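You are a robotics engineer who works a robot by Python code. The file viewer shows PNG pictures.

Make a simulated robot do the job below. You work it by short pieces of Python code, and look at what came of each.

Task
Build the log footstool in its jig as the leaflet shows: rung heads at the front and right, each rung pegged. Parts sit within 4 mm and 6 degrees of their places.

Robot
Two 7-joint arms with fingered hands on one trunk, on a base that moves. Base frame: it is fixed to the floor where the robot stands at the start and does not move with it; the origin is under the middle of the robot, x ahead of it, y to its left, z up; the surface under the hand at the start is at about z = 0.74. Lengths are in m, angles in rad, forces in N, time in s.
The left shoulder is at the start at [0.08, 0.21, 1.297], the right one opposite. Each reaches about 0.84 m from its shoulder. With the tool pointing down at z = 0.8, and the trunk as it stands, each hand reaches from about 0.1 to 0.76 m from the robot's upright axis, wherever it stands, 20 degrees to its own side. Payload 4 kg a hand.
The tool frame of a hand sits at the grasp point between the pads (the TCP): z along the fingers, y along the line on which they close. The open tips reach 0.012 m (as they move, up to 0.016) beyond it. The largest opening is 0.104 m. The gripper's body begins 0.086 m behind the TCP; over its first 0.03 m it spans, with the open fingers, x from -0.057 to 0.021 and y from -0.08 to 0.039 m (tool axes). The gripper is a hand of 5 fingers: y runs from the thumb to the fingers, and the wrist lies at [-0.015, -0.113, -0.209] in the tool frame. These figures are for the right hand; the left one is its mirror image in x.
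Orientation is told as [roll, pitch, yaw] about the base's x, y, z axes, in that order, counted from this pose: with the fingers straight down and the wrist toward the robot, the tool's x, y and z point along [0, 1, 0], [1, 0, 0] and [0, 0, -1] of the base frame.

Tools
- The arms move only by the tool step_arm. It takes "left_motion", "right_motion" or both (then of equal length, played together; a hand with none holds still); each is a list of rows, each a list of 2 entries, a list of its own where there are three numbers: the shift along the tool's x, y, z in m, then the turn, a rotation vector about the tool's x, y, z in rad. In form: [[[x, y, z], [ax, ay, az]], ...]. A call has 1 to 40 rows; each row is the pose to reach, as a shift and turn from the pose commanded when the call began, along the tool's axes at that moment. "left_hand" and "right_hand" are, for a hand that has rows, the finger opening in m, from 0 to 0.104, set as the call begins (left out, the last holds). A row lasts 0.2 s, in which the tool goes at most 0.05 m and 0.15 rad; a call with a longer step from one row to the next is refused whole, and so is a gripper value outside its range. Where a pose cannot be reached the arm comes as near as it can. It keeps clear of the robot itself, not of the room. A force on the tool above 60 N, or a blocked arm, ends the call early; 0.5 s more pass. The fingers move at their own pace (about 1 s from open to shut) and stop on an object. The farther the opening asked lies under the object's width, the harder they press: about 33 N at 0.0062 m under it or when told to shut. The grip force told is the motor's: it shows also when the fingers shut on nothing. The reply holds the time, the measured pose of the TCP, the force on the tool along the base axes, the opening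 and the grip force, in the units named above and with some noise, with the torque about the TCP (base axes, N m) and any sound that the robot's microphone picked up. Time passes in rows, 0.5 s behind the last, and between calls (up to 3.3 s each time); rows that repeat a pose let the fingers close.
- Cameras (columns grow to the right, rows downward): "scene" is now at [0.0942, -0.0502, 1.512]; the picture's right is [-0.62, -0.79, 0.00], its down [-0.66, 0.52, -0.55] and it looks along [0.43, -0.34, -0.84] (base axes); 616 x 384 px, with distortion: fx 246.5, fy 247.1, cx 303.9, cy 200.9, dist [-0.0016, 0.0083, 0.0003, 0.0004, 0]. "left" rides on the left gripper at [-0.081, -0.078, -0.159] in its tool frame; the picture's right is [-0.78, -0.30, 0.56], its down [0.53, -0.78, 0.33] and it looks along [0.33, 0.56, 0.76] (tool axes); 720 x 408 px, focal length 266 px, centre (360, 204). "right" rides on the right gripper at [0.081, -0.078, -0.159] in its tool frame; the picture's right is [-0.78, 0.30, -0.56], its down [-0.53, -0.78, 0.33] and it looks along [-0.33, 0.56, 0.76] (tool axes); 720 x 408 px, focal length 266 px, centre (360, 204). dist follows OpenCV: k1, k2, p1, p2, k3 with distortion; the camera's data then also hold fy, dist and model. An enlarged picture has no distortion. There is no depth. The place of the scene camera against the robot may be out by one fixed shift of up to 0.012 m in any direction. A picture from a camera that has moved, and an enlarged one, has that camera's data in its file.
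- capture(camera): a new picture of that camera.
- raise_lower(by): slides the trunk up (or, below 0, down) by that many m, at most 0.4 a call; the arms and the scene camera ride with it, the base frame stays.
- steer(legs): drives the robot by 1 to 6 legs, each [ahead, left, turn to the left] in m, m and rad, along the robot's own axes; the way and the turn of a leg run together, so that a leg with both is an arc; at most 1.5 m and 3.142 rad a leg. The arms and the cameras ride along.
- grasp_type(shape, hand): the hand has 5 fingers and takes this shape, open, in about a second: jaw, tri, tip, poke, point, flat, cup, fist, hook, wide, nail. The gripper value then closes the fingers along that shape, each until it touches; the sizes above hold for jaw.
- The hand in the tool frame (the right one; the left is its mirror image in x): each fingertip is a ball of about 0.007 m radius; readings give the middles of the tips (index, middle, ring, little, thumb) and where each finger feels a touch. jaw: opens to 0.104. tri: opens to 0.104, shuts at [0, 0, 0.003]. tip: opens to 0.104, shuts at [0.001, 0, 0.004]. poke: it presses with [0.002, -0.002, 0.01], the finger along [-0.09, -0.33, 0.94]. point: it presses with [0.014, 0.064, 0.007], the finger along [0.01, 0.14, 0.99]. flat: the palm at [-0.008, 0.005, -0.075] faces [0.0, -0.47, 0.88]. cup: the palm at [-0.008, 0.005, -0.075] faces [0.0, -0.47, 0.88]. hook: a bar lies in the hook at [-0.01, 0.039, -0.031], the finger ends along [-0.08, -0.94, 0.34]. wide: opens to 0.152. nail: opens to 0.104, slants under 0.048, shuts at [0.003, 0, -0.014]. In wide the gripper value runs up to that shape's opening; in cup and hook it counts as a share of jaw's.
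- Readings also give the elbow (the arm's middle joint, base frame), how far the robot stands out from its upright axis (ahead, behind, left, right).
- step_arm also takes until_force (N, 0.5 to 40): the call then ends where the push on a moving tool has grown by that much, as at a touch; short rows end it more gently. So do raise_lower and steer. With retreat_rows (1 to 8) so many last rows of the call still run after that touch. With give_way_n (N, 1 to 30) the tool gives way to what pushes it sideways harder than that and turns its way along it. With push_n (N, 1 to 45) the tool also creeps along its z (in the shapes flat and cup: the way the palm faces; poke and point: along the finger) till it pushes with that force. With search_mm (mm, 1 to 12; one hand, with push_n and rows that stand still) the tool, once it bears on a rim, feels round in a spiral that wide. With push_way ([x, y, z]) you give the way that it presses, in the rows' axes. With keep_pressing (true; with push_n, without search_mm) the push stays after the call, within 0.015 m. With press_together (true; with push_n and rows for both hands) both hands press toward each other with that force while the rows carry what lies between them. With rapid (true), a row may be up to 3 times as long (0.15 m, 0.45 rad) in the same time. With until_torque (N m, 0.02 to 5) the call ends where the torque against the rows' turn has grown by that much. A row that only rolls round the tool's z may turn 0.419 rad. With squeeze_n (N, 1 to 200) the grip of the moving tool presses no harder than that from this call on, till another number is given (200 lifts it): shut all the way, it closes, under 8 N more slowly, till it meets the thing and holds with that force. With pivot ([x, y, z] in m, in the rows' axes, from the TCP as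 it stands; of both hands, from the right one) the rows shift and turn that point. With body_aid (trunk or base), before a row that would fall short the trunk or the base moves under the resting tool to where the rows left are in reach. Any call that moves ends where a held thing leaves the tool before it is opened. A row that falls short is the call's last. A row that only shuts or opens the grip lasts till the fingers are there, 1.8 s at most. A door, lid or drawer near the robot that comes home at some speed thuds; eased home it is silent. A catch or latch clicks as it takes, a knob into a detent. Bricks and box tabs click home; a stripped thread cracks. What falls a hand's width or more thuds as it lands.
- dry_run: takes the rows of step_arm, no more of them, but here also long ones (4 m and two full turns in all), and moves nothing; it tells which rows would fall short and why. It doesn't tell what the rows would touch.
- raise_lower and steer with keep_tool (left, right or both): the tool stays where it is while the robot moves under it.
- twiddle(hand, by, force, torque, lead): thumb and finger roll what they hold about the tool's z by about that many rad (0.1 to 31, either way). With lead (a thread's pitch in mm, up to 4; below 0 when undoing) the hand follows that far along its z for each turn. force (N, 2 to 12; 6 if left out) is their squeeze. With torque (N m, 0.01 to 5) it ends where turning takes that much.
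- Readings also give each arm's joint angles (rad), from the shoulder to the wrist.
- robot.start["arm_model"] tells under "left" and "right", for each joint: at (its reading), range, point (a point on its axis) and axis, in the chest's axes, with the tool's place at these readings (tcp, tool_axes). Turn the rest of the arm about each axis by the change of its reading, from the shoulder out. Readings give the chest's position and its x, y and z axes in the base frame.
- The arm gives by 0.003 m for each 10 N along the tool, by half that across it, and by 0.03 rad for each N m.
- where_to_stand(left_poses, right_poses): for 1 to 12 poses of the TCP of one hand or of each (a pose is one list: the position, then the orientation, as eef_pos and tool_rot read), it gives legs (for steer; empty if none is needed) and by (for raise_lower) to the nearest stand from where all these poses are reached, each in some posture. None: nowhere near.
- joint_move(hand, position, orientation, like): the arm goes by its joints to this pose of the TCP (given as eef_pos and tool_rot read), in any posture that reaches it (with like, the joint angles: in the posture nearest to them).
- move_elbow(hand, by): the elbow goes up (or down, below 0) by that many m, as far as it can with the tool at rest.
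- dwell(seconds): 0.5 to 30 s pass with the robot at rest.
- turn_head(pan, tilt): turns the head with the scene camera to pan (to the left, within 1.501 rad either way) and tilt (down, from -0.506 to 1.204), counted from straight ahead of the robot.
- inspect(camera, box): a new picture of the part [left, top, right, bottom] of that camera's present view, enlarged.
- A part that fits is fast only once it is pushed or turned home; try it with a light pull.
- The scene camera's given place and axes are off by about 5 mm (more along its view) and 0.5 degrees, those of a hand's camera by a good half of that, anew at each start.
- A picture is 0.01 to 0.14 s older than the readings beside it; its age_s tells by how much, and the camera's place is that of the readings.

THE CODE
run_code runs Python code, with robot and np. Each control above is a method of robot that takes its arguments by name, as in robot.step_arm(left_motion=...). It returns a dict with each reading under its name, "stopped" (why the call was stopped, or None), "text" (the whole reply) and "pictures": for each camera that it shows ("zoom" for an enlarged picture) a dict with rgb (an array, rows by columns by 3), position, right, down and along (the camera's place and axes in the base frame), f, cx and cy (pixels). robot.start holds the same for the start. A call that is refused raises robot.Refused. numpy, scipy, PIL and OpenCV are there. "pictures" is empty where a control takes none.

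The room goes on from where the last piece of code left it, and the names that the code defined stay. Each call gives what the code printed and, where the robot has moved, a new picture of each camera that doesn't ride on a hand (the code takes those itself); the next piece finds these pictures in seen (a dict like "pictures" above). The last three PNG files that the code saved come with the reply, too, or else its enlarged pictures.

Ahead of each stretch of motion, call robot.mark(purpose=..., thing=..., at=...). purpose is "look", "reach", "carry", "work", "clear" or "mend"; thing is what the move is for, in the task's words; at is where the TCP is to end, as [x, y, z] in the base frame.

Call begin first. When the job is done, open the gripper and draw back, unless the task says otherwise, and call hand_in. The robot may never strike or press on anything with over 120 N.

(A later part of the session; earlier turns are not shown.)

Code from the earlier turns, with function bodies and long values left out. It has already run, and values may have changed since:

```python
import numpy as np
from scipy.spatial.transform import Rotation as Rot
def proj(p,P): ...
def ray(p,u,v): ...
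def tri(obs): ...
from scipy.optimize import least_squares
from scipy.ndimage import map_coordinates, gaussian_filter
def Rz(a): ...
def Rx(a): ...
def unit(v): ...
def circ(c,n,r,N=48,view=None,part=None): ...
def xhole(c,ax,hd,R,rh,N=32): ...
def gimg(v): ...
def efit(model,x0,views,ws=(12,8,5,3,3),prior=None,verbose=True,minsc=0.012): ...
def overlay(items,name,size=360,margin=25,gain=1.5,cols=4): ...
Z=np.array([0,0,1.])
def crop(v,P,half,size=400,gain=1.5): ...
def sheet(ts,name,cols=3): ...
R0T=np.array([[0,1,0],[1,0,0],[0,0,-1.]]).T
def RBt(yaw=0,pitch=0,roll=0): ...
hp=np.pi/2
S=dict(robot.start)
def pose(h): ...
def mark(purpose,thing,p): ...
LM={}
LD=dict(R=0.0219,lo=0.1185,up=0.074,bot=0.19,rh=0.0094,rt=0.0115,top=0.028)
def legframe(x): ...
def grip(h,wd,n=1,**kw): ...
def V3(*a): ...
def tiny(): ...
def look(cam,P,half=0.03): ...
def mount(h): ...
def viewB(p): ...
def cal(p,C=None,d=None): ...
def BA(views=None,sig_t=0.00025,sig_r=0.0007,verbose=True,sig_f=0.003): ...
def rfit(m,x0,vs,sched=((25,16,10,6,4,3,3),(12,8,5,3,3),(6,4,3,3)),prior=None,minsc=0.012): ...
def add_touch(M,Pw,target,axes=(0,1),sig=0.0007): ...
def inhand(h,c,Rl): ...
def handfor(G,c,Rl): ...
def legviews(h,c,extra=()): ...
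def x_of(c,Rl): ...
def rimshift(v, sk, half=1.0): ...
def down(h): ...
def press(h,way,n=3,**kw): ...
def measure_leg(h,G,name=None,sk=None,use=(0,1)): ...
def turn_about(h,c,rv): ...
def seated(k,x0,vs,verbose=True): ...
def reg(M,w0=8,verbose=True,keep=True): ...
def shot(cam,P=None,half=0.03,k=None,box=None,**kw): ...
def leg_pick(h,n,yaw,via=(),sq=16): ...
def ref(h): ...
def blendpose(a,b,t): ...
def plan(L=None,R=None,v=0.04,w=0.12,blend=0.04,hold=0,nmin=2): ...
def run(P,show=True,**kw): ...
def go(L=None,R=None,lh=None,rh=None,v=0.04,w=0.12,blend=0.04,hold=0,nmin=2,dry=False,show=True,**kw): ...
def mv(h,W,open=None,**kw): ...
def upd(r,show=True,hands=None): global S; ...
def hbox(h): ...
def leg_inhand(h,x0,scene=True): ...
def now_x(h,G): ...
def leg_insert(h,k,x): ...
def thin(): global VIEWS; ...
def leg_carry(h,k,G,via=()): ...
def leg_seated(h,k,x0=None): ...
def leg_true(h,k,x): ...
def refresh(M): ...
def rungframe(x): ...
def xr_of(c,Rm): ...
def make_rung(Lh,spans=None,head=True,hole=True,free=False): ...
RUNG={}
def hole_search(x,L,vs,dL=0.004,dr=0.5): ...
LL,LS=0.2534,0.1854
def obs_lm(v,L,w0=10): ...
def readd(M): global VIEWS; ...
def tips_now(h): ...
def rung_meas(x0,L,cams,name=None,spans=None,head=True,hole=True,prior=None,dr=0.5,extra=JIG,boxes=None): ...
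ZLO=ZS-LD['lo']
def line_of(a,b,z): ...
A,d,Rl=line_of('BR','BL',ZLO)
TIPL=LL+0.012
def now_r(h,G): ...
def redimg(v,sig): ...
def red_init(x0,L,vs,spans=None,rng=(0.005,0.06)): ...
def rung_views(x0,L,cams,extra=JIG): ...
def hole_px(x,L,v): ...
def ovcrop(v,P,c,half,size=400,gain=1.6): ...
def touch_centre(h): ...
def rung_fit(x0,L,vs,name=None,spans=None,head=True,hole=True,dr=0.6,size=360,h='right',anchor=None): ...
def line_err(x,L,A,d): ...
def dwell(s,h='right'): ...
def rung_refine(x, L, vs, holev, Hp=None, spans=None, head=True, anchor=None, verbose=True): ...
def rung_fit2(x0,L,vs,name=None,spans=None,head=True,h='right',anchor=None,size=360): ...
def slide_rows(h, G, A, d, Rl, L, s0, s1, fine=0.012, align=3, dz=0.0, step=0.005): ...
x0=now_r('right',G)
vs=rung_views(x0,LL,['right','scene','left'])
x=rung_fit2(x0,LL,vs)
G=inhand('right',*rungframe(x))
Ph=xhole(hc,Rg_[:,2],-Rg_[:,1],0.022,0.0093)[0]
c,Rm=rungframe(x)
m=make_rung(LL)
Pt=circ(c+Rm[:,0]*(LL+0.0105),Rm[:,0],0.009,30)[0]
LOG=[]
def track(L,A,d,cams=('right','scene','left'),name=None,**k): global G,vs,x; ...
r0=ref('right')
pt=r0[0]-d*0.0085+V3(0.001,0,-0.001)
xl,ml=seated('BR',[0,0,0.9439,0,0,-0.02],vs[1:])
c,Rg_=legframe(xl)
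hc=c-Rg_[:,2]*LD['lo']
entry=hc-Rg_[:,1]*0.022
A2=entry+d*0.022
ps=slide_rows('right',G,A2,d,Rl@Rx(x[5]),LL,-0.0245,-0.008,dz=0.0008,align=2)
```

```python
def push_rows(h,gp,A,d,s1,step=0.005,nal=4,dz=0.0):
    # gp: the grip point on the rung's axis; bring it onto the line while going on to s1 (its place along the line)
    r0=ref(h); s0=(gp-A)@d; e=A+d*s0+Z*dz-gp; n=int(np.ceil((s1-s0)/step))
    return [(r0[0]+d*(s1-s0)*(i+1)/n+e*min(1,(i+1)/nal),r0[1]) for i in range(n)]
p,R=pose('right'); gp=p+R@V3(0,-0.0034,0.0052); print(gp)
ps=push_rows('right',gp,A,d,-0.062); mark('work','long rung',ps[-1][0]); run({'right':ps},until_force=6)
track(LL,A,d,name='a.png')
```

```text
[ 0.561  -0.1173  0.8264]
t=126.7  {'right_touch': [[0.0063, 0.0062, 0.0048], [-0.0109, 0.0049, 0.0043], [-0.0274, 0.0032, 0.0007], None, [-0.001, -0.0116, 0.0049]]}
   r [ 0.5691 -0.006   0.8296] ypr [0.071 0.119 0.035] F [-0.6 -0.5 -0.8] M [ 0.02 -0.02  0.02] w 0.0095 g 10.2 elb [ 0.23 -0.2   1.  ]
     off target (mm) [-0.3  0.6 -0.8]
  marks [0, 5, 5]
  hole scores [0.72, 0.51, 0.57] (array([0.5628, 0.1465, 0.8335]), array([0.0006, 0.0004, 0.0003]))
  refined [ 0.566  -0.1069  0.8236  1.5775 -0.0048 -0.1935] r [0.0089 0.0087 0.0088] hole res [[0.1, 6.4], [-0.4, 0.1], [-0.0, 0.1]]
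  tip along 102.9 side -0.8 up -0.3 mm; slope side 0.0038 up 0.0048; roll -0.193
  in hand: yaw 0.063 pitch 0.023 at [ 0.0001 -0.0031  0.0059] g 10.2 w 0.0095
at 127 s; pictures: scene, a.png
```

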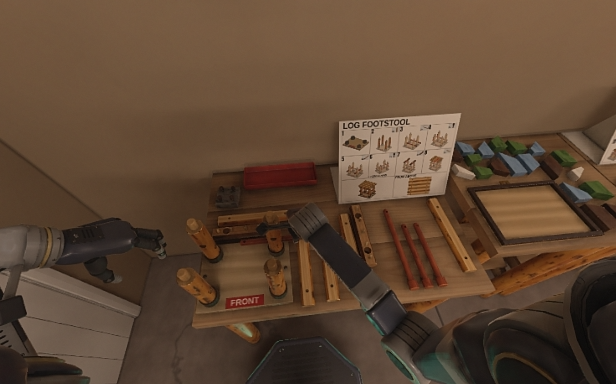

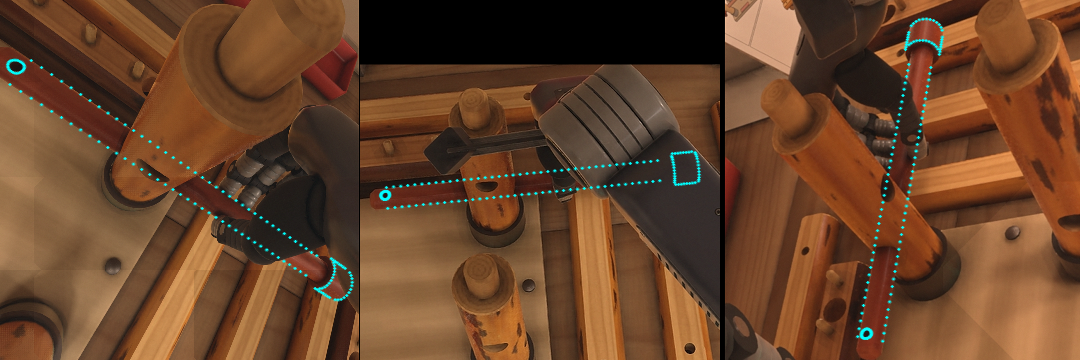

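```python
c,Rm=rungframe(x); hc=c-Rm[:,0]*0.0113-Z*0.001; Rg=RBt(0.003,-0.13,0.22); GH=V3(-0.0025,-0.002,0.0035); pt=hc-Rg@GH
r0=ref('right'); P=plan(R=[(r0[0]-d*0.01,r0[1],0.005),(pt,Rg)],v=0.035,w=0.1); P['right']=[r0]*2+P['right']
mark('reach','long rung',pt); run(P,right_hand=0.046); print(S['right_fingertips'])
vs=rung_views(x,LL,['right','scene','left']); x=rung_fit2(x,LL,vs,'a.png',spans=[(0.005,0.13),(0.19,LL)]); line_err(x,LL,A,d)
c,Rm=rungframe(x); print('head in tool',inhand('right',c-Rm[:,0]*0.0113,Rm)[0])
```

```text
t=129.9  
   r [ 0.5681 -0.1171  0.8273] ypr [ 0.008 -0.127  0.215] F [-0.1  0.2 -1.5] M [0.   0.03 0.  ] w 0.0456 g 0.0 elb [ 0.13 -0.2   1.  ]
     off target (mm) [ 0.6 -0.7  0.6]
[[0.0055, 0.0306, 0.0042], [-0.0109, 0.03, 0.0041], [-0.0278, 0.0304, 0.0001], [-0.0425, 0.0329, -0.0115], [0.0006, -0.031, 0.003]]
  marks [3, 7, 6]
  hole scores [0.2, 0.51, 0.5] (array([0.5616, 0.1461, 0.8367]), array([0.0001, 0.0001]))
  refined [ 0.5659 -0.1071  0.8217  1.5827 -0.0249 -0.137 ] r [0.0089 0.0088 0.0089] hole res [[0.2, 0.2], [-0.1, 0.0]]
  tip along 102.6 side 0.7 up 3.1 mm; slope side 0.0090 up 0.0249; roll -0.137
head in tool [-0.0024 -0.0029  0.0052]
at 130 s; pictures: scene, a.png
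```

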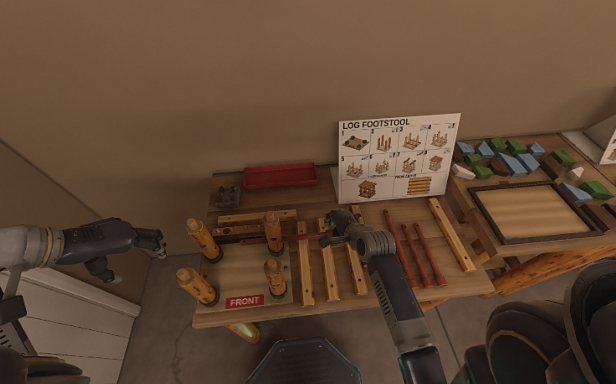

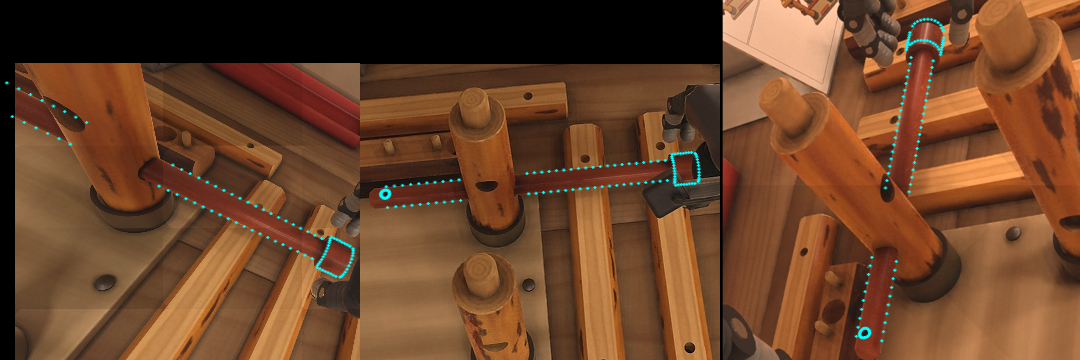

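```python
r0=ref('right'); pt=r0[0]+r0[1]@V3(0,-0.001,0.0022); run({'right':[(pt,r0[1])]*4},right_hand=0.0,squeeze_n=10); print(S['right_fingertips'])
SP=[(0.005,0.13),(0.19,LL)]
vs=rung_views(x,LL,['right','scene','left']); x=rung_fit2(x,LL,vs,None,spans=SP,anchor=(V3(0,0,0),1e3)); line_err(x,LL,A,d)
c,Rm=rungframe(x); print('head in tool',inhand('right',c-Rm[:,0]*0.0113,Rm)[0]); G=inhand('right',c,Rm)
xl,ml=seated('BR',[0,0,0.9439,0,0,0.0],vs[1:]); tiny()
```

```text
t=131.2  {'right_mean force': [0.1, 0.05, -0.09], 'right_touch': [None, [-0.0106, 0.0116, 0.0031], None, None, [0.0008, -0.0146, 0.0037]]}
   r [ 0.5669 -0.1163  0.8245] ypr [ 0.008 -0.127  0.215] F [ 1.  -0.   0.7] M [ 0.02 -0.    0.  ] w 0.0237 g 4.7 elb [ 0.13 -0.2   1.  ]
     off target (mm) [-0.1 -0.  -0.2]
[[0.0064, 0.0181, 0.0038], [-0.0117, 0.0184, 0.004], [-0.0284, 0.0145, 0.0002], [-0.0437, 0.0148, -0.0122], [-0.0008, -0.0222, 0.0028]]
  marks [3, 9, 6]
  hole scores [0.16, 0.53, 0.54] (array([0.5624, 0.1455, 0.8376]), array([0., 0.]))
  refined [ 0.4203  0.1126  0.6303  0.2158 -0.9245 -0.2058] r [0.009 0.009 0.009] hole res [[-0.0, -0.1], [0.1, -0.0]]
  tip along 91.1 side -13.0 up 16.9 mm; slope side -0.5887 up 0.7983; roll -0.206
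head in tool [ 0.1845 -0.176   0.227 ]
  inliers [(126, 144), (139, 176)]
  seated BR [ 0.5639  0.0543  0.9437  0.0048 -0.0036 -0.024 ] shift [ 0.0008 -0.0005]
at 131 s; pictures: scene, t.png
```

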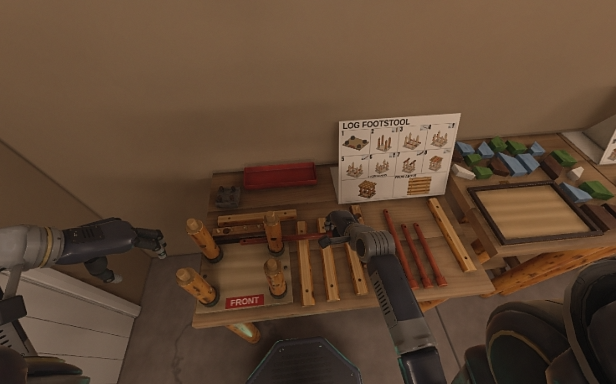

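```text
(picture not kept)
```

```python
def rung_fit2(x0,L,vs,name=None,spans=None,head=True,h='right',anchor=None,size=360,init=True):
    x=red_init(x0,L,vs,spans) if init else np.array(x0); hp_=[(v,*hole_px(x,L,v)) for v in vs]; hv=[(v,u) for v,u,s in hp_ if s>0.33]
    if len(hv)==3 and tri([(v,*u) for v,u in hv])[1].max()>0.0006: hv=[(v,u) for v,u,s in sorted(hp_,key=lambda t:-t[2])[:2]]
    print('  hole scores',[round(float(s),2) for v,u,s in hp_],tri([(v,*u) for v,u in hv]) if len(hv)>1 else '')
    x[5]=hole_search(x,L,[v for v,u in hv],0.007,0.6)[1] if hv else x0[5]
    tc=touch_centre(h); p,R=pose(h)
    if anchor is None and tc is not None: anchor=(p+R@tc,0.0012)
    if anchor is False: anchor=None
    if len(hv)>1:
        Hp=tri([(v,*u) for v,u in hv])[0]; c,Rm=rungframe(x); tipax=Hp-Rm[:,2]*0.0086; d=unit(tipax-(anchor[0] if anchor is not None else c)); x=np.r_[tipax-d*L,np.arctan2(d[1],d[0]),-np.arcsin(d[2]),x[5]]
    x=rung_refine(x,L,vs,hv,spans=spans,head=head,anchor=anchor)
    if name: m=make_rung(L,spans,head,True); overlay([(v,m(x,v)[0]) for v in vs],name,size=size,margin=30)
    return x
x=rung_fit2(np.array([0.5659,-0.1071,0.8217,1.5827,-0.0249,-0.137]),LL,vs,None,spans=SP,anchor=False); line_err(x,LL,A,d)
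c,Rm=rungframe(x); print('head in tool',inhand('right',c-Rm[:,0]*0.0113,Rm)[0]); G=inhand('right',c,Rm); tiny()
```

```text
hole scores [0.19, 0.51, 0.54] (array([0.5625, 0.1454, 0.8374]), array([0., 0.]))
  refined [ 0.5658 -0.1073  0.8177  1.5804 -0.0443 -0.1048] r [0.009  0.0088 0.009 ] hole res [[-0.2, -0.1], [0.0, 0.1]]
  tip along 102.2 side 0.2 up 4.2 mm; slope side 0.0067 up 0.0443; roll -0.105
head in tool [-0.0037 -0.002   0.0065]
at 131 s; pictures: t.png
```

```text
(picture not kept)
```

```python
pt,Rt=handfor(G,A+d*(0.171-TIPL),Rl); print(pt,Rot.from_matrix(Rt@R0T.T).as_euler('ZYX'))
r0=ref('right'); pm=pt-d*0.045
mark('work','long rung',pt); go(R=[(pm,Rt,0.02),(pt,Rt)],v=0.01,w=0.04)
x0=now_r('right',G); line_err(x0,LL,A,d); vs=rung_views(x0,LL,['right','scene','left']); SP=[(0.005,0.065),(0.12,LL)]
x=rung_fit2(x0,LL,vs,'a.png',spans=SP,anchor=False); line_err(x,LL,A,d); G=inhand('right',*rungframe(x))
xl,ml=seated('BR',[0,0,0.9439,0,0,0.0],vs[1:]); xl2,ml=seated('BL',[0,0,0.9439,0,0,0.0],vs[1:2])
```

```text
[ 0.5658 -0.0475  0.8323] [ 0.0069 -0.0222  0.1708]
t=133.6  {'right_touch': [[0.0064, 0.0132, 0.0058], [-0.0118, 0.0138, 0.0054], None, None, [0.0002, -0.013, 0.0042]]}
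   r [ 0.5674 -0.0469  0.8318] ypr [ 0.005 -0.027  0.174] F [ 1.  -0.2  0.6] M [-0.03  0.02  0.01] w 0.0207 g 9.8 elb [ 0.17 -0.21  1.  ]
     off target (mm) [ 1.6  0.6 -0.5]
  tip along 171.6 side -2.1 up 0.4 mm; slope side -0.0018 up 0.0032; roll -0.005
  marks [4, 7, 4]
  hole scores [0.08, 0.43, 0.48] (array([0.5621, 0.2147, 0.8342]), array([0.0001, 0.0001]))
  refined [ 0.5652 -0.0384  0.8244  1.584  -0.0028  0.0486] r [0.0089 0.0089 0.0088] hole res [[-0.2, 0.4], [-0.2, 0.9]]
  tip along 171.4 side 1.6 up -0.0 mm; slope side 0.0103 up 0.0028; roll 0.049
  inliers [(122, 144), (142, 176)]
  seated BR [ 0.5639  0.0563  0.9436 -0.0019 -0.0017 -0.0131] shift [0.0005 0.0003]
  inliers [(114, 176)]
  seated BL [ 0.5628  0.2557  0.9439  0.0004 -0.002   0.0053] shift [-0.  0.]
at 134 s; pictures: scene, a.png
```

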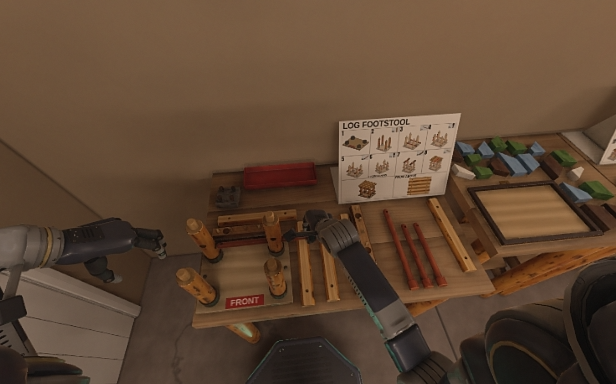

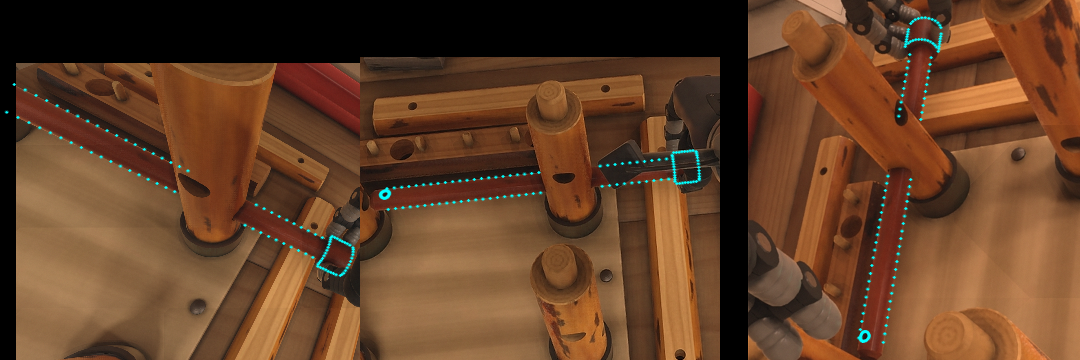

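```python
def home_rows(h,x,A,d,s_end=-0.0228,side_gain=0.75,roll=0.0):
    c,Rm=rungframe(x); Rl=Rz(np.arctan2(d[1],d[0])); e=Rl.T@(c-A); et=Rl.T@(c+Rm[:,0]*(L_CUR+0.012)-A)
    lat=np.array([0,et[1],et[2]])*(-e[0]/et[0])*side_gain     # moving the head this way swings the tip back about the first leg
    r0=ref(h); D=Rot.from_rotvec(d*roll).as_matrix(); hc=c-Rm[:,0]*0.0113; pa=hc+D@(r0[0]-hc)+Rl@lat; Rt=D@r0[1]
    tot=s_end-e[0]; ss=[0.0005,0.002,0.0045,0.007,0.0095,0.012]; ss+=list(np.linspace(0.012,tot-0.004,int(np.ceil((tot-0.016)/0.005))+1)[1:])+[tot-0.0015,tot]
    return [(blendpose(r0,(pa,Rt),min(1,(i+1)/2))[0]+d*s,blendpose(r0,(pa,Rt),min(1,(i+1)/2))[1]) for i,s in enumerate(ss)]
L_CUR=LL; ps=home_rows('right',x,A,d,roll=-0.03); print(len(ps),ps[1][0],ps[-1][0])
mark('work','long rung',ps[-1][0]); run({'right':ps},until_force=5)
x0=now_r('right',G); line_err(x0,LL,A,d); vs=rung_views(x0,LL,['right','scene','left'])
sheet([crop(vs[0],A-d*0.025,0.04,330),crop(vs[1],A+d*0.21,0.045,330),crop(vs[2],A+d*0.21,0.045,330)],'a.png')
```

```text
20 [ 0.5657 -0.0452  0.8321] [0.5655 0.024  0.8321]
t=137.9  {'right_touch': [[0.006, 0.0118, 0.0052], [-0.0104, 0.0131, 0.0053], None, None, [0.0002, -0.0147, 0.0039]]}
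   r [0.5637 0.0231 0.8322] ypr [ 0.004 -0.056  0.171] F [0.5 0.  0.5] M [-0.02 -0.01 -0.07] w 0.0206 g 9.4 elb [ 0.2  -0.21  0.99]
     off target (mm) [-1.8 -0.9  0.1]
  tip along 241.4 side 4.5 up -0.6 mm; slope side 0.0092 up -0.0005; roll 0.020
  marks [3, 6, 4]
at 138 s; pictures: scene, a.png
```

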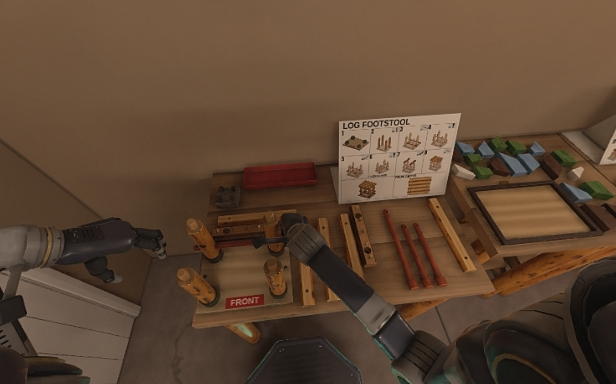

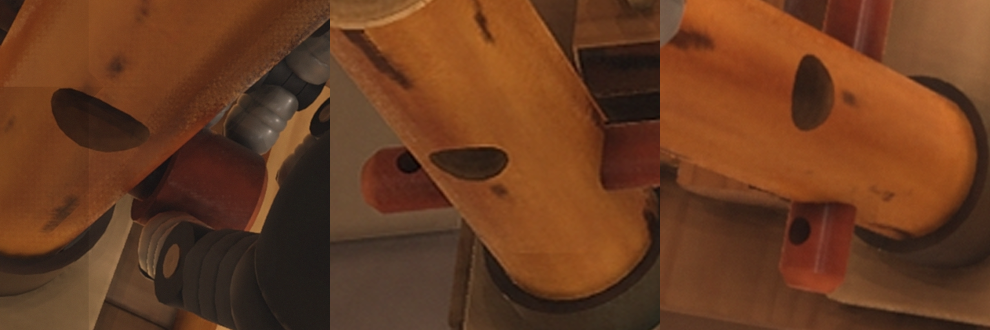

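```python
def rung_seated(L,A,d,vs,x0=None,spans=None,head=False):
    Rl=Rz(np.arctan2(d[1],d[0])); x=xr_of(A-d*0.0235,Rl) if x0 is None else x0
    span=L-0.0534
    spans=spans or [(0.05,span-0.003),(L-0.007,L+0.008)]
    hp_=[(v,*hole_px(x,L,v)) for v in vs]; hv=[(v,u) for v,u,s in hp_ if s>0.3]; print('  hole scores',[round(float(s),2) for v,u,s in hp_],tri([(v,*u) for v,u in hv]) if len(hv)>1 else '')
    if hv:
        Lm,rl,_=hole_search(x,L,[v for v,u in hv],0.007,0.6); x=np.r_[x[:3]+d*(Lm-L),x[3:5],rl]
    x=rung_refine(x,L,vs,hv,spans=spans,head=head,anchor=(A,0.0007)); c,Rm=rungframe(x)
    print('  head face at %.1f mm, hole at %.1f mm along; roll %.3f'%((c-A)@d*1000,(c+Rm[:,0]*L-A)@d*1000,x[5]), 'hole',c+Rm[:,0]*L+Rm[:,2]*0.009); return x
x=rung_seated(LL,A,d,vs[1:]); xl,ml=seated('BR',[0,0,0.9439,0,0,0.0],vs[1:]); xl2,ml=seated('BL',[0,0,0.9439,0,0,0.0],vs[1:]); tiny()
```

```text
hole scores [0.28, 0.35] 
  refined [0.5634 0.0313 0.8253 1.5702 0.0135 0.0597] r [0.0089 0.0088] hole res [[0.0, 0.0]]
  head face at -24.4 mm, hole at 229.0 mm along; roll 0.060 hole [0.564  0.2848 0.8308]
  inliers [(79, 144), (131, 176)]
  seated BR [ 0.5634  0.0564  0.9435 -0.0017 -0.0023 -0.0046] shift [0.     0.0005]
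  inliers [(156, 176), (84, 144)]
  seated BL [ 0.5626  0.2556  0.9437  0.0003 -0.0018  0.0038] shift [-0.0002 -0.0001]
at 138 s; pictures: t.png
```

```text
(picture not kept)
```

```python
def rung_seated(L,A,d,vs,s0=-0.0235,verbose=True):
    # a rung that lies in both legs: free are its place along, small shifts at its far end, and its roll
    Rl=Rz(np.arctan2(d[1],d[0])); span=L-0.0534; spans=[(0.05,span-0.003),(L-0.007,L+0.008)]
    def mk(y):
        a=A+Rl@V3(0,y[1],y[2]); b=A+Rl@V3(span,y[3],y[4]); dd=unit(b-a); return np.r_[a+dd*y[0],np.arctan2(dd[1],dd[0]),-np.arcsin(dd[2]),y[5]]
    y=np.array([s0,0,0,0,0,0.]); hs=[hole_search(mk(y),L,[v],0.006,0.5) for v in vs]; good=[v for v,h in zip(vs,hs) if h[2]>0.25]
    if good: Lm,rl,_=hole_search(mk(y),L,good,0.006,0.5); y[0]+=Lm-L; y[5]=rl
    m1=make_rung(L,spans,False,True); m0=make_rung(L,spans,False,False); gi=[id(v) for v in good]
    y=efit(lambda y,v:(m1 if id(v) in gi else m0)(mk(y),v),y,vs,ws=(5,3,3),prior=[.003,.0005,.0003,.0005,.0003,.1],verbose=False); x=mk(y); c,Rm=rungframe(x)
    if verbose: print('  single views',np.round(hs,4).tolist()); print('  face %.1f mm, side/up at legs'%(y[0]*1000),np.round(y[1:5]*1000,1),'roll %.3f'%y[5],'hole',c+Rm[:,0]*L+Rm[:,2]*0.009)
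    return x,y
x,y=rung_seated(LL,A,d,vs[1:]); m=make_rung(LL,[(0.05,0.197),(LL-0.007,LL+0.008)],False,True)
sheet([ovcrop(v,m(x,v)[0],A+d*0.23,0.02,330) for v in vs[1:]],'a.png')
```

```text
single views [[0.2543, -0.225, 0.2873], [0.2531, -0.15, 0.3533]]
  face -23.9 mm, side/up at legs [ 0.3 -0.1  0.7 -1.4] roll 0.083 hole [0.5631 0.2852 0.8326]
at 138 s; pictures: a.png
```

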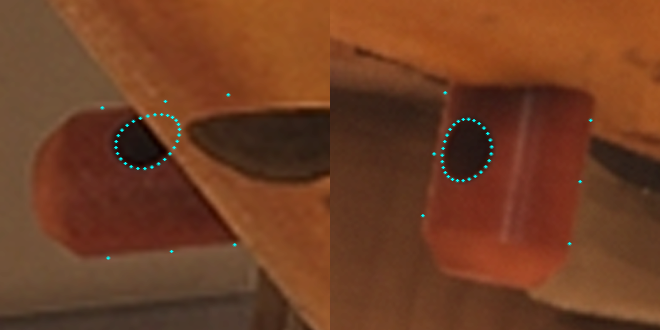

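```python
r0=ref('right'); hc=A-d*0.035; D=Rot.from_rotvec(d*-0.045).as_matrix(); pt=hc+D@(r0[0]-hc)+d*0.002
mark('work','long rung',pt); go(R=[(pt,D@r0[1])],nmin=3)
vs=rung_views(x,LL,['scene','left']); x,y=rung_seated(LL,A,d,vs)
if y[0]>-0.0236 and abs(y[5])<0.07:
    mark('clear','long rung',pose('right')[0]); grip('right',0.05); vs=rung_views(x,LL,['scene','left']); x,y=rung_seated(LL,A,d,vs)
tiny()
```

```text
t=138.8  {'right_touch': [[0.0066, 0.0109, 0.0043], [-0.0108, 0.012, 0.0054], None, None, [-0.0012, -0.0143, 0.0045]]}
   r [0.5646 0.025  0.8323] ypr [ 0.001 -0.097  0.172] F [-0.2  0.2  1.5] M [ 0.04 -0.01 -0.02] w 0.0211 g 10.0 elb [ 0.19 -0.21  1.  ]
     off target (mm) [ 0.3 -0.5  0.1]
  marks [6, 4]
  single views [[0.2555, -0.125, 0.4474], [0.2558, -0.175, 0.4115]]
  face -21.1 mm, side/up at legs [ 0.3 -0.1  0.9 -1.1] roll 0.038 hole [0.5624 0.288  0.833 ]
t=140.2  {'right_mean force': [-0.08, 0.02, 0.64]}
   r [0.5641 0.0249 0.8325] ypr [ 0.001 -0.097  0.172] F [-0.8  0.2 -0.4] M [ 0.01  0.   -0.02] w 0.0492 g 0.1 elb [ 0.19 -0.21  1.  ]
  marks [5, 4]
  single views [[0.2555, -0.175, 0.4528], [0.2558, -0.225, 0.4396]]
  face -21.1 mm, side/up at legs [ 0.7 -0.1  0.9 -1.3] roll -0.003 hole [0.5621 0.2879 0.8327]
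at 140 s; pictures: scene, t.png
```

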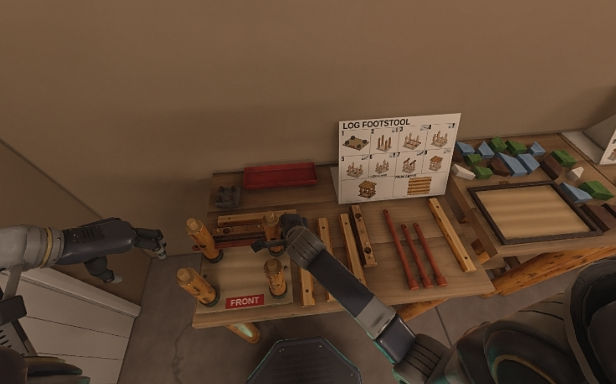

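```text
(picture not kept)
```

```python
SEATR={'back':(x,A,d)}
mark('reach','long rung',V3(0.513,-0.353,0.756)); upd(robot.grasp_type(shape='tri',hand='right'),False)
v=shot('scene',np.array([LM[k]['c'] for k in ('r2','r3','r4','bAn','s5n','s3f')]+[[0.39,-0.35,0.75]]),verbose=False)
for n in ('r2','r3','r4'): print(n,hole_search(np.r_[RUNG[n][:5],0],LL if n=='r2' else LS,[v]), obs_lm(v,LM[n],8)[0]-proj(v,LM[n]['c']) if obs_lm(v,LM[n],8) else None)
def rung_grasp_pose(n,s,pitch=-0.16,yaw=-hp):
    c,Rm=rungframe(RUNG[n]); ax=c+Rm[:,0]*s; ax[1]=LM[n]['c'][1]-0.0003; ax[2]+=0.0012; Rg=RBt(yaw+0.002,pitch,0); return ax-Rg@V3(0,-0.002,0.0038),Rg,ax
pg,Rg,ax=rung_grasp_pose('r2',0.107); print(pg)
p,R=pose('right'); W=[(p+V3(0,-0.06,0.015),R,0.03),(pg+V3(0.01,0.02,0.075),Rg,0.04),(pg+Z*0.019,Rg)]
go(R=W,rh=0.036,w=0.14); print(S['right_fingertips'])
vh=shot('right',box=[0,60,480,408]); x=rfit(make_rung(LL,head=False),np.r_[RUNG['r2'][:5],0],[vh],prior=[.002,.01,.0005,.1,.0005,.1]); c2,R2=rungframe(x); print(x,inhand('right',c2+R2[:,0]*0.107,R2)[0]); tiny()
```

```text
r2 (np.float64(0.2536), np.float64(-0.024999999999999578), np.float64(0.3751678466796875)) [0.1276 0.0811]
r3 (np.float64(0.18560000000000001), np.float64(-0.024999999999999578), np.float64(0.38022947311401367)) [-0.0224  0.085 ]
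r4 (np.float64(0.1862), np.float64(-0.024999999999999578), np.float64(0.3538169860839844)) [0.009  0.0299]
[ 0.5206 -0.3528  0.7564]
t=145.0  
   r [ 0.5217 -0.3523  0.7743] ypr [-1.566 -0.161 -0.001] F [-0.1 -0.2  0. ] M [ 0.02 -0.02  0.01] w 0.0362 g 0.1 elb [ 0.2  -0.21  1.  ]
     off target (mm) [ 1.1  0.4 -1.1]
[[0.0088, 0.0244, 0.0036], [-0.0094, 0.025, 0.0038], [-0.0253, -0.0075, -0.0546], [-0.0368, -0.0091, -0.0619], [-0.0004, -0.0267, 0.0032]]
  reg right ['r2', 'r3', 'r4'] [ 0.3  0.   0.4 -0.4  0.3  0.1] res 0.13
  inliers [(78, 108)]
[ 0.4136 -0.3512  0.7544  0.0027  0.0185 -0.0182] [-0.0011 -0.0049  0.0214]
at 145 s; pictures: scene, t.png
```

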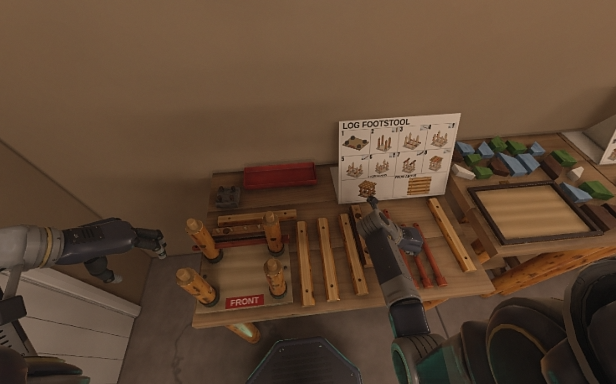

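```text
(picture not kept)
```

```python
pg[2]=0.7574; mark('reach','long rung',pg); go(R=[(pg,Rg)],rh=0.028,v=0.008,until_force=3); print(S['right_fingertips'])
grip('right',0.0,squeeze_n=12); print(S['right_fingertips'])
LM['r2']['gone']=True
x0=np.r_[RUNG['r2'][:5],0]; vs=rung_views(x0,LL,['right','scene']); x=rung_fit2(x0,LL,vs,'a.png'); G=inhand('right',*rungframe(x)); print(G[0],G[1])
```

```text
t=146.4  
   r [ 0.5212 -0.3514  0.7584] ypr [-1.567 -0.161  0.001] F [-0.3 -0.6 -0.3] M [-0.01  0.03  0.02] w 0.0271 g 0.0 elb [ 0.21 -0.21  1.  ]
     off target (mm) [0.6 1.3 1. ]
[[0.009, 0.021, 0.0043], [-0.009, 0.0208, 0.0031], [-0.0248, -0.007, -0.0563], [-0.0364, -0.0082, -0.0621], [-0.0001, -0.0222, 0.003]]
t=147.9  {'right_mean force': [0.01, -0.15, 0.24], 'right_touch': [[0.0081, 0.0078, 0.005], [-0.0089, 0.0077, 0.005], None, None, [-0.0002, -0.0088, 0.0036]]}
   r [ 0.5209 -0.3519  0.7583] ypr [-1.567 -0.161 -0.001] F [ 0.2 -1.2 -0.4] M [ 0.   -0.01  0.03] w 0.0136 g 12.1 elb [ 0.2  -0.21  1.  ]
[[0.0072, 0.0116, 0.0036], [-0.0091, 0.0127, 0.0043], [-0.0234, -0.0065, -0.0606], [-0.0361, -0.0083, -0.0671], [0.0, -0.0139, 0.0019]]
  marks [2, 12]
  hole scores [0.56, 0.39] (array([ 0.6676, -0.3533,  0.7563]), array([0.0002, 0.0002]))
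  refined [ 0.4125 -0.3502  0.7567 -0.0088  0.0185 -0.2253] r [0.009  0.0089] hole res [[0.0, 0.0], [-1.4, -1.1]]
[-0.1083 -0.0024  0.0014] [[ 0.9998  0.0082  0.0199]
 [ 0.0094 -0.9979 -0.064 ]
 [ 0.0193  0.0642 -0.9978]]
at 148 s; pictures: scene, a.png
```

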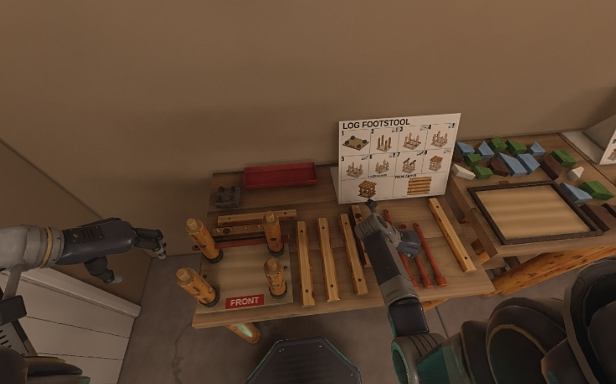

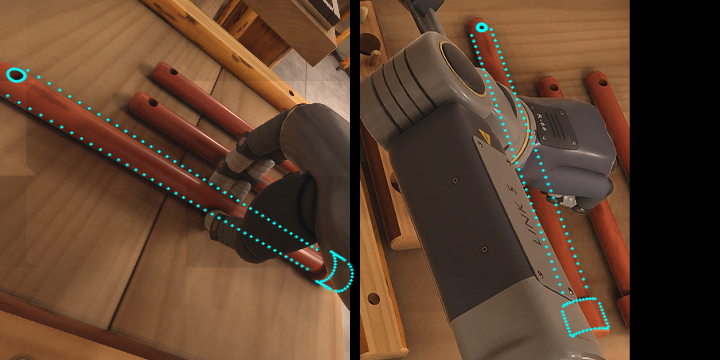

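```python
G=(V3(-0.1075,-0.0015,0.0022),Rot.from_matrix(np.stack([unit([1,0.009,0.02]),[0,-1,0],[0,0,-1]],1)).as_matrix())
A,d,Rl=line_of('FR','FL',ZLO-0.0005)
pt,Rt=handfor(G,A-d*(0.022+0.014+TIPL),Rl@Rx(-0.05)); print(pt,Rot.from_matrix(Rt@R0T.T).as_euler('ZYX'))
p,R=pose('right'); W=[(p+Z*0.066,R,0.025),(pt-d*0.025,Rt,0.02),(pt,Rt)]
mark('carry','long rung',pt); go(R=W,w=0.12); print(S['right_fingertips'])
LOG=[]; track(LL,A,d,name='a.png')
```

```text
[ 0.4331 -0.1387  0.828 ] [ 0.0074 -0.05    0.0098]
t=151.9  {'right_touch': [[0.0084, 0.0069, 0.0057], [-0.0096, 0.0074, 0.0045], None, None, [-0.0003, -0.0087, 0.0042]]}
   r [ 0.4339 -0.1386  0.8295] ypr [ 0.007 -0.049  0.012] F [-0.5 -0.5 -0.5] M [ 0.02  0.02 -0.02] w 0.0127 g 12.1 elb [ 0.02 -0.24  1.05]
     off target (mm) [0.8 0.1 1.5]
[[0.0072, 0.0116, 0.0036], [-0.0091, 0.0127, 0.0043], [-0.0251, -0.0059, -0.065], [-0.0372, -0.0053, -0.0701], [0.0, -0.0139, 0.0019]]
  marks [5, 9, 9]
  hole scores [0.6, 0.49, 0.14] (array([0.4325, 0.0074, 0.83  ]), array([0., 0.]))
  refined [ 0.433  -0.2435  0.8287  1.58    0.0299  0.2774] r [0.009  0.0089 0.0089] hole res [[-16.8, -11.2], [-4.8, 0.0]]
  tip along -33.4 side 1.2 up -4.0 mm; slope side 0.0063 up -0.0299; roll 0.277
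  in hand: yaw -0.004 pitch 0.042 at [-0.0002 -0.002   0.0039] g 12.1 w 0.0127
at 152 s; pictures: scene, a.png
```

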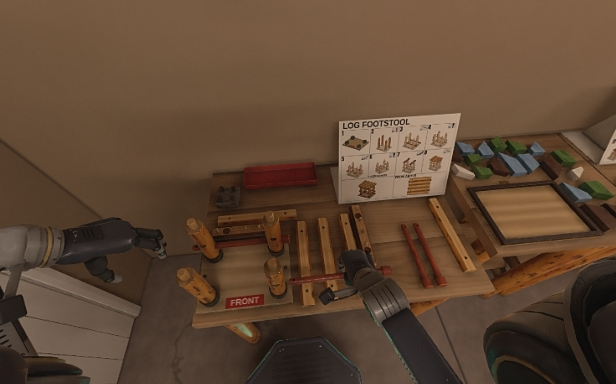

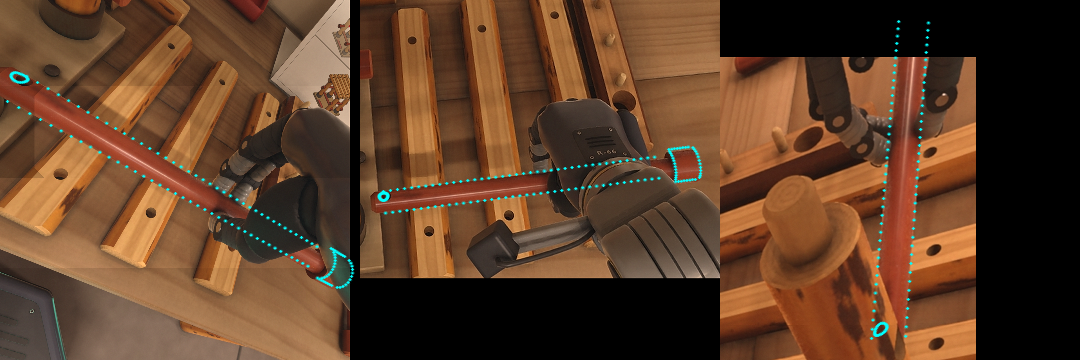

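```python
m=make_rung(LL); c,Rm=rungframe(x)
sheet([ovcrop(v,m(x,v)[0],c+Rm[:,0]*0.245,0.025,330) for v in vs[:2]]+[ovcrop(vs[1],m(x,vs[1])[0],c,0.03,330)],'a.png')
print([v['M']['obs'].keys() for v in vs],[np.round(v['M']['d']*1000,1) for v in vs])
```

```text
[dict_keys(['s1f', 's1n', 's2f', 's2n', 's3f']), dict_keys(['s1f', 's1n', 's2f', 's2n', 's3f', 's4r', 's4l', 'BR', 'bBl']), dict_keys(['s1n', 's2f', 's2n', 's3f', 's3n', 's4r', 'bBr', 'BR', 'BL'])] [array([-0.3,  0.8,  0.8, -0.9, -0.1, -0.6]), array([ 0.1, -0. , -0.1, -0. , -0. , -0.1]), array([-0.7, -0. , -0.5,  0. , -0.6,  0.1])]
at 152 s; pictures: a.png
```

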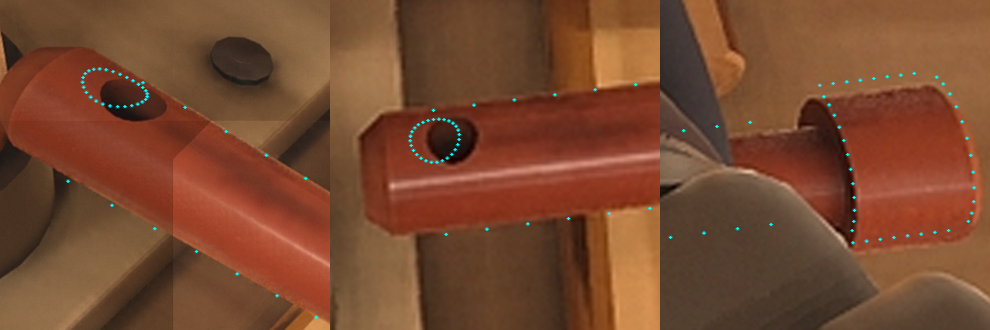

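```python
TIP=0.0137
def outline(x,L,v,spans,search=0.012):
    c,Rm=rungframe(x); d=Rm[:,0]; ss=np.concatenate([np.arange(a,b,0.003) for a,b in spans]); s0,s1=ss.min(),ss.max(); n=unit(np.cross(d,v['position']-c)); t=(ss-s0)/(s1-s0)
    P=c+np.outer(ss,d); h,w=v['rgb'].shape[:2]; uv=proj(v,P); ins=(uv[:,0]>0)&(uv[:,0]<w)&(uv[:,1]>0)&(uv[:,1]<h)
    if ins.sum()<6: return None
    P=P[ins]; t=t[ins]; t=(t-t.min())/(t.max()-t.min()); off=np.arange(-search-0.016,search+0.016,0.0002)
    q=proj(v,P[:,None,:]+off[None,:,None]*n); M=map_coordinates(redimg(v,0.8),[q[...,1]-.5,q[...,0]-.5],order=1,mode='constant')
    G=gimg(v); I=np.stack([map_coordinates(G[...,k],[q[...,1]-.5,q[...,0]-.5],order=1,mode='nearest') for k in range(3)],-1); g=np.zeros(M.shape); g[:,2:-2]=np.linalg.norm(I[:,4:]-I[:,:-4],axis=-1)
    def sh(A_,k): return np.roll(A_,-k,1)
    K=45; box=lambda a,b: sum(sh(M,k) for k in range(a,b))/(b-a)
    sL=np.minimum(g,0.25)*(0.15+np.clip(box(3,14)-box(-14,-3),0,1)); sR=np.minimum(g,0.25)*(0.15+np.clip(box(-14,-3)-box(3,14),0,1))
    from scipy.ndimage import maximum_filter1d
    sc=sh(maximum_filter1d(sL,7,1),-K)+sh(maximum_filter1d(sR,7,1),K)+0.1*box(-36,36)
    i0=len(off)//2; cand=np.arange(-int(search/0.0002),int(search/0.0002)+1,2); a,b=np.meshgrid(cand,cand,indexing='ij'); idx=i0+np.round(a[...,None]*(1-t)+b[...,None]*t).astype(int)
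    tot=sc[np.arange(len(t)),idx].sum(-1); i,j=np.unravel_index(tot.argmax(),tot.shape); cen=i0+cand[i]*(1-t)+cand[j]*t; out=[]
    for sg,Sx in ((-1,sL),(1,sR)):
        pts=[]
        for k in range(len(t)):
            m0=int(round(cen[k]+sg*K)); w_=np.arange(m0-7,m0+8); kk=w_[(g[k,w_]*(0.3+Sx[k,w_]/0.25)).argmax()]
            if Sx[k,kk]>0.012 and M[k,int(cen[k])-30:int(cen[k])+30].mean()>0.4:
                ww=np.arange(kk-3,kk+4); wt=np.clip(g[k,ww]-0.5*g[k,kk],0,None); pts.append((k,(off[ww]*wt).sum()/(wt.sum()+1e-9)))
        if len(pts)<4: continue
        k=np.array([p[0] for p in pts]); o=np.array([p[1] for p in pts]); f=least_squares(lambda z:(z[0]+z[1]*t[k]-o)/0.00012,[np.median(o-(off[1]-off[0])*(cand[j]-cand[i])*t[k]),(off[1]-off[0])*(cand[j]-cand[i])],loss='cauchy',x_scale=0.001); ok=np.abs(f.fun)<2.2
        if ok.sum()>=4: D_=P[k[ok]]+np.outer(o[ok],n)-v['position']; out.append((sg,D_/np.linalg.norm(D_,axis=1)[:,None]))
    return out
def rung_fit2(x0,L,vs,name=None,spans=None,head=True,h='right',anchor=None,size=360,verbose=True):
    spans=spans or [(0.008,L+0.007)]; x=np.array(x0[:6],float); tc=touch_centre(h); p,R=pose(h)
    if anchor is None and tc is not None: anchor=[(p+R@tc,0.001)]
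    anchor=anchor or []; hv=[]
    for it in range(3):
        O=[outline(x,L,v,spans,0.016 if it==0 else 0.003) for v in vs]
        if it>0:
            hp_=[(v,*hole_px(x,L,v)) for v in vs]; hv=[(v,u) for v,u,s in hp_ if s>0.33]
            if len(hv)==3 and tri([(v,*u) for v,u in hv])[1].max()>0.0006: hv=[(v,u) for v,u,s in sorted(hp_,key=lambda t:-t[2])[:2]]
            if hv and it==1: x[5]=hole_search(x,L,[v for v,u in hv],0.007,0.6)[1]
        def rs(y):
            c,Rm=rungframe(y); d=Rm[:,0]; r=[]
            for i,(v,o) in enumerate(zip(vs,O)):
                for sg,D_ in (o or []):
                    N=np.cross(d,D_); N/=np.linalg.norm(N,axis=1)[:,None]; r.append((np.abs(N@(c-v['position']))-y[6+i])/0.0001/np.sqrt(max(1,len(D_)/3)))
            for v,u in hv: r.append(np.cross(c+d*L+Rm[:,2]*0.0086-v['position'],ray(v,*u))/0.00015)
            r.append((y[6:]-0.0089)/0.00008); r.append((y[:6]-x[:6])/[.01,.01,.01,.1,.1,.3])
            for a,sa in anchor: q=a-c; r.append((q-(q@d)*d)/sa)
            return np.concatenate(r)
        s=least_squares(rs,np.r_[x,[0.0089]*len(vs)],x_scale=0.001,loss='soft_l1',f_scale=2); x=s.x[:6]
    if verbose:
        c,Rm=rungframe(x); print('  edges',[[len(D_) for sg,D_ in (o or [])] for o in O],'hole scores',[round(float(s_),2) for v,u,s_ in hp_],'hole res',[np.round(proj(v,c+Rm[:,0]*L+Rm[:,2]*0.0086)-u,1).tolist() for v,u in hv],'r',np.round(s.x[6:]*1000,2),'cost %.1f'%s.cost,'x',x)
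    if name: m=make_rung(L,spans,head,True); overlay([(v,m(x,v)[0]) for v in vs],name,size=size,margin=30)
    return x
def line_err(x,L,A,d):
    c,Rm=rungframe(x); tip=c+Rm[:,0]*(L+0.012); Rl=Rz(np.arctan2(d[1],d[0])); e=Rl.T@(tip-A); a=Rl.T@Rm[:,0]
    print('  tip along %.1f side %.1f up %.1f mm; slope side %.4f up %.4f; roll %.3f'%(e[0]*1000,e[1]*1000,e[2]*1000,a[1],a[2],x[5])); return e,a
x[5]=0; x=rung_fit2(x,LL,vs); line_err(x,LL,A,d); c,Rm=rungframe(x); G=inhand('right',c,Rm)
sheet([ovcrop(v,m(x,v)[0],c+Rm[:,0]*0.245,0.025,300) for v in vs[:2]]+[ovcrop(vs[1],m(x,vs[1])[0],c,0.03,300)],'a.png')
```

```text
edges [[50, 41], [33, 45], [30, 34]] hole scores [0.64, 0.49, 0.19] hole res [[-0.4, -1.0], [0.2, 0.1]] r [8.78 8.79 8.84] cost 27.9 x [ 0.4329 -0.246   0.8222  1.5783  0.0042  0.1792]
  tip along -35.8 side 0.8 up -3.6 mm; slope side 0.0046 up -0.0042; roll 0.179
at 152 s; pictures: a.png
```

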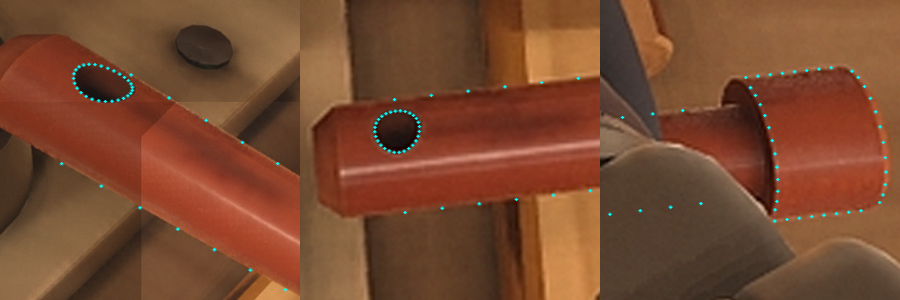

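```python
def touch_centre(h):
    T=S.get(h+'_touch')
    if not T or T[4] is None or (T[0] is None and T[1] is None): return None
    f=np.mean([t for t in T[:2] if t is not None],0); return (f+np.array(T[4]))/2
def track(L,A,d,cams=('right','scene','left'),name=None,**k):
    global G,x,vs
    x0=now_r('right',G); vs=rung_views(x0,L,cams); k.setdefault('anchor',[]); x=rung_fit2(x0,L,vs,name,**k); e,a=line_err(x,L,A,d); G=inhand('right',*rungframe(x))
    LOG.append((S['time_s'],G[1][1,0],G[1][2,0])); print('  in hand: yaw %.3f pitch %.3f at'%LOG[-1][1:],G[0]-G[1][:,0]*(G[0]@G[1][:,0]),'g',S['right_grasp_force'],'w',S['right_gripper_width']); return e,a
x=rung_fit2(x,LL,vs,anchor=[]); line_err(x,LL,A,d); G=inhand('right',*rungframe(x)); print(G[1][:,0])
xl,ml=seated('FR',[0,0,0.9439,0,0,0.02],vs[1:]); c,Rg_=legframe(xl); hc=c-Rg_[:,2]*LD['lo']; entry=hc-Rg_[:,1]*0.022; print('entry',(entry-A)*1000)
A2=A+V3(0.0004,0,0)
pt,Rt=handfor(G,A2-d*(0.0275+TIPL),Rl@Rx(x[5])); mark('carry','long rung',pt); go(R=[(pt,Rt)],v=0.005,w=0.03)
e,a=track(LL,A2,d); tiny()
```

```text
edges [[49, 40], [34, 45], [31, 33]] hole scores [0.64, 0.5, 0.18] hole res [[-0.9, -0.5], [0.2, -0.1]] r [8.79 8.79 8.79] cost 26.4 x [ 0.4334 -0.2461  0.8213  1.5802  0.0003  0.1884]
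  tip along -35.9 side 0.9 up -3.5 mm; slope side 0.0065 up -0.0003; roll 0.188
[ 0.9999 -0.0024  0.0122]
  inliers [(120, 144), (109, 144)]
  seated FR [ 0.4315  0.0547  0.9432 -0.0006 -0.0014  0.0254] shift [ 0.0001 -0.0006]
entry [  0.602  -22.5255  -0.1782]
t=153.2  {'right_touch': [[0.0077, 0.0064, 0.0053], [-0.0095, 0.0076, 0.0049], None, None, [0.0, -0.0087, 0.0039]]}
   r [ 0.4334 -0.1324  0.8337] ypr [ 0.005 -0.048  0.012] F [ 0.2 -0.7 -0.6] M [-0.01  0.01 -0.03] w 0.0127 g 12.2 elb [ 0.02 -0.24  1.05]
     off target (mm) [-0.7 -2.1  0.8]
  marks [6, 10, 6]
  edges [[49, 37], [20, 47], [28, 29]] hole scores [0.65, 0.48, 0.18] hole res [[1.0, 0.6], [-0.2, 0.1]] r [8.81 8.54 8.87] cost 51.5 x [ 0.4339 -0.2385  0.8255  1.5768  0.0034  0.164 ]
  tip along -28.3 side -0.1 up -0.1 mm; slope side 0.0031 up -0.0034; roll 0.164
  in hand: yaw -0.001 pitch 0.015 at [-0.0001 -0.0005  0.0085] g 12.2 w 0.0127
at 153 s; pictures: scene, t.png
```

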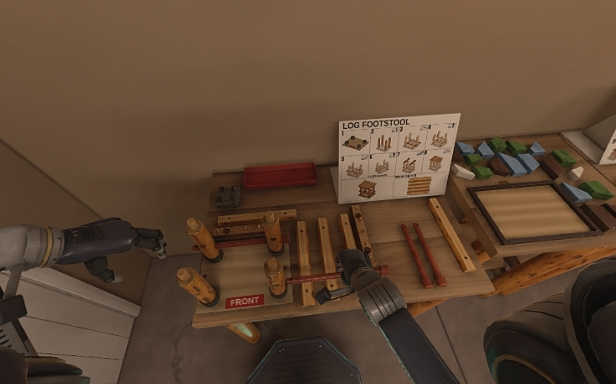

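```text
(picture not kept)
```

```python
def straight_rows(h,d,dist,fine=0.012,step=0.005,lat=None):
    r0=ref(h); ss=[0.0015]; 
    while ss[-1]<dist-1e-6: ss.append(min(dist,ss[-1]+(0.0028 if ss[-1]<fine else step)))
    lat=np.zeros(3) if lat is None else lat
    return [(r0[0]+d*s+lat*min(1,(i+1)/2),r0[1]) for i,s in enumerate(ss)]
ps=straight_rows('right',d,-0.062-(pose('right')[0]-A)@d); mark('work','long rung',ps[-1][0]); run({'right':ps},until_force=6)
e,a=track(LL,A,d,spans=[(0.008,0.135),(0.188,LL+0.007)]); tiny()
```

```text
t=159.5  {'right_touch': [[0.0084, 0.0069, 0.0046], [-0.0086, 0.007, 0.0046], None, None, [0.0, -0.0087, 0.004]]}
   r [ 0.4336 -0.0048  0.8326] ypr [ 0.005 -0.048  0.012] F [-0.1  0.3 -0.2] M [ 0.01 -0.01  0.  ] w 0.0126 g 12.0 elb [ 0.09 -0.23  1.02]
     off target (mm) [ 0.2  0.9 -0.7]
  marks [3, 8, 5]
  edges [[33, 33], [24, 33], [19, 25]] hole scores [0.68, 0.5, 0.58] hole res [[-0.4, 0.1], [-0.0, -0.2], [0.2, -0.1]] r [8.82 8.49 9.03] cost 64.8 x [ 0.4346 -0.1131  0.825   1.5863  0.0027  0.1796]
  tip along 97.1 side 0.8 up -0.5 mm; slope side 0.0126 up -0.0027; roll 0.180
  in hand: yaw -0.011 pitch 0.014 at [-0.0001 -0.001   0.0079] g 12.0 w 0.0126
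at 160 s; pictures: scene, t.png
```

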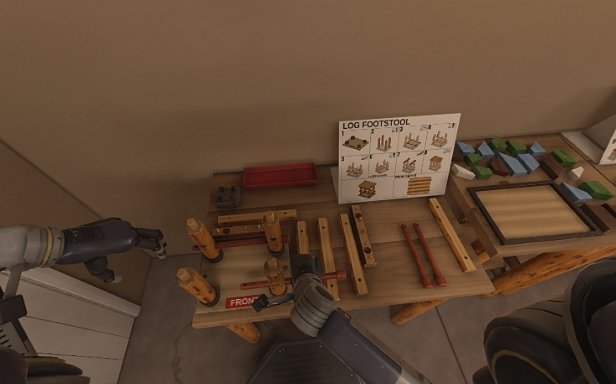

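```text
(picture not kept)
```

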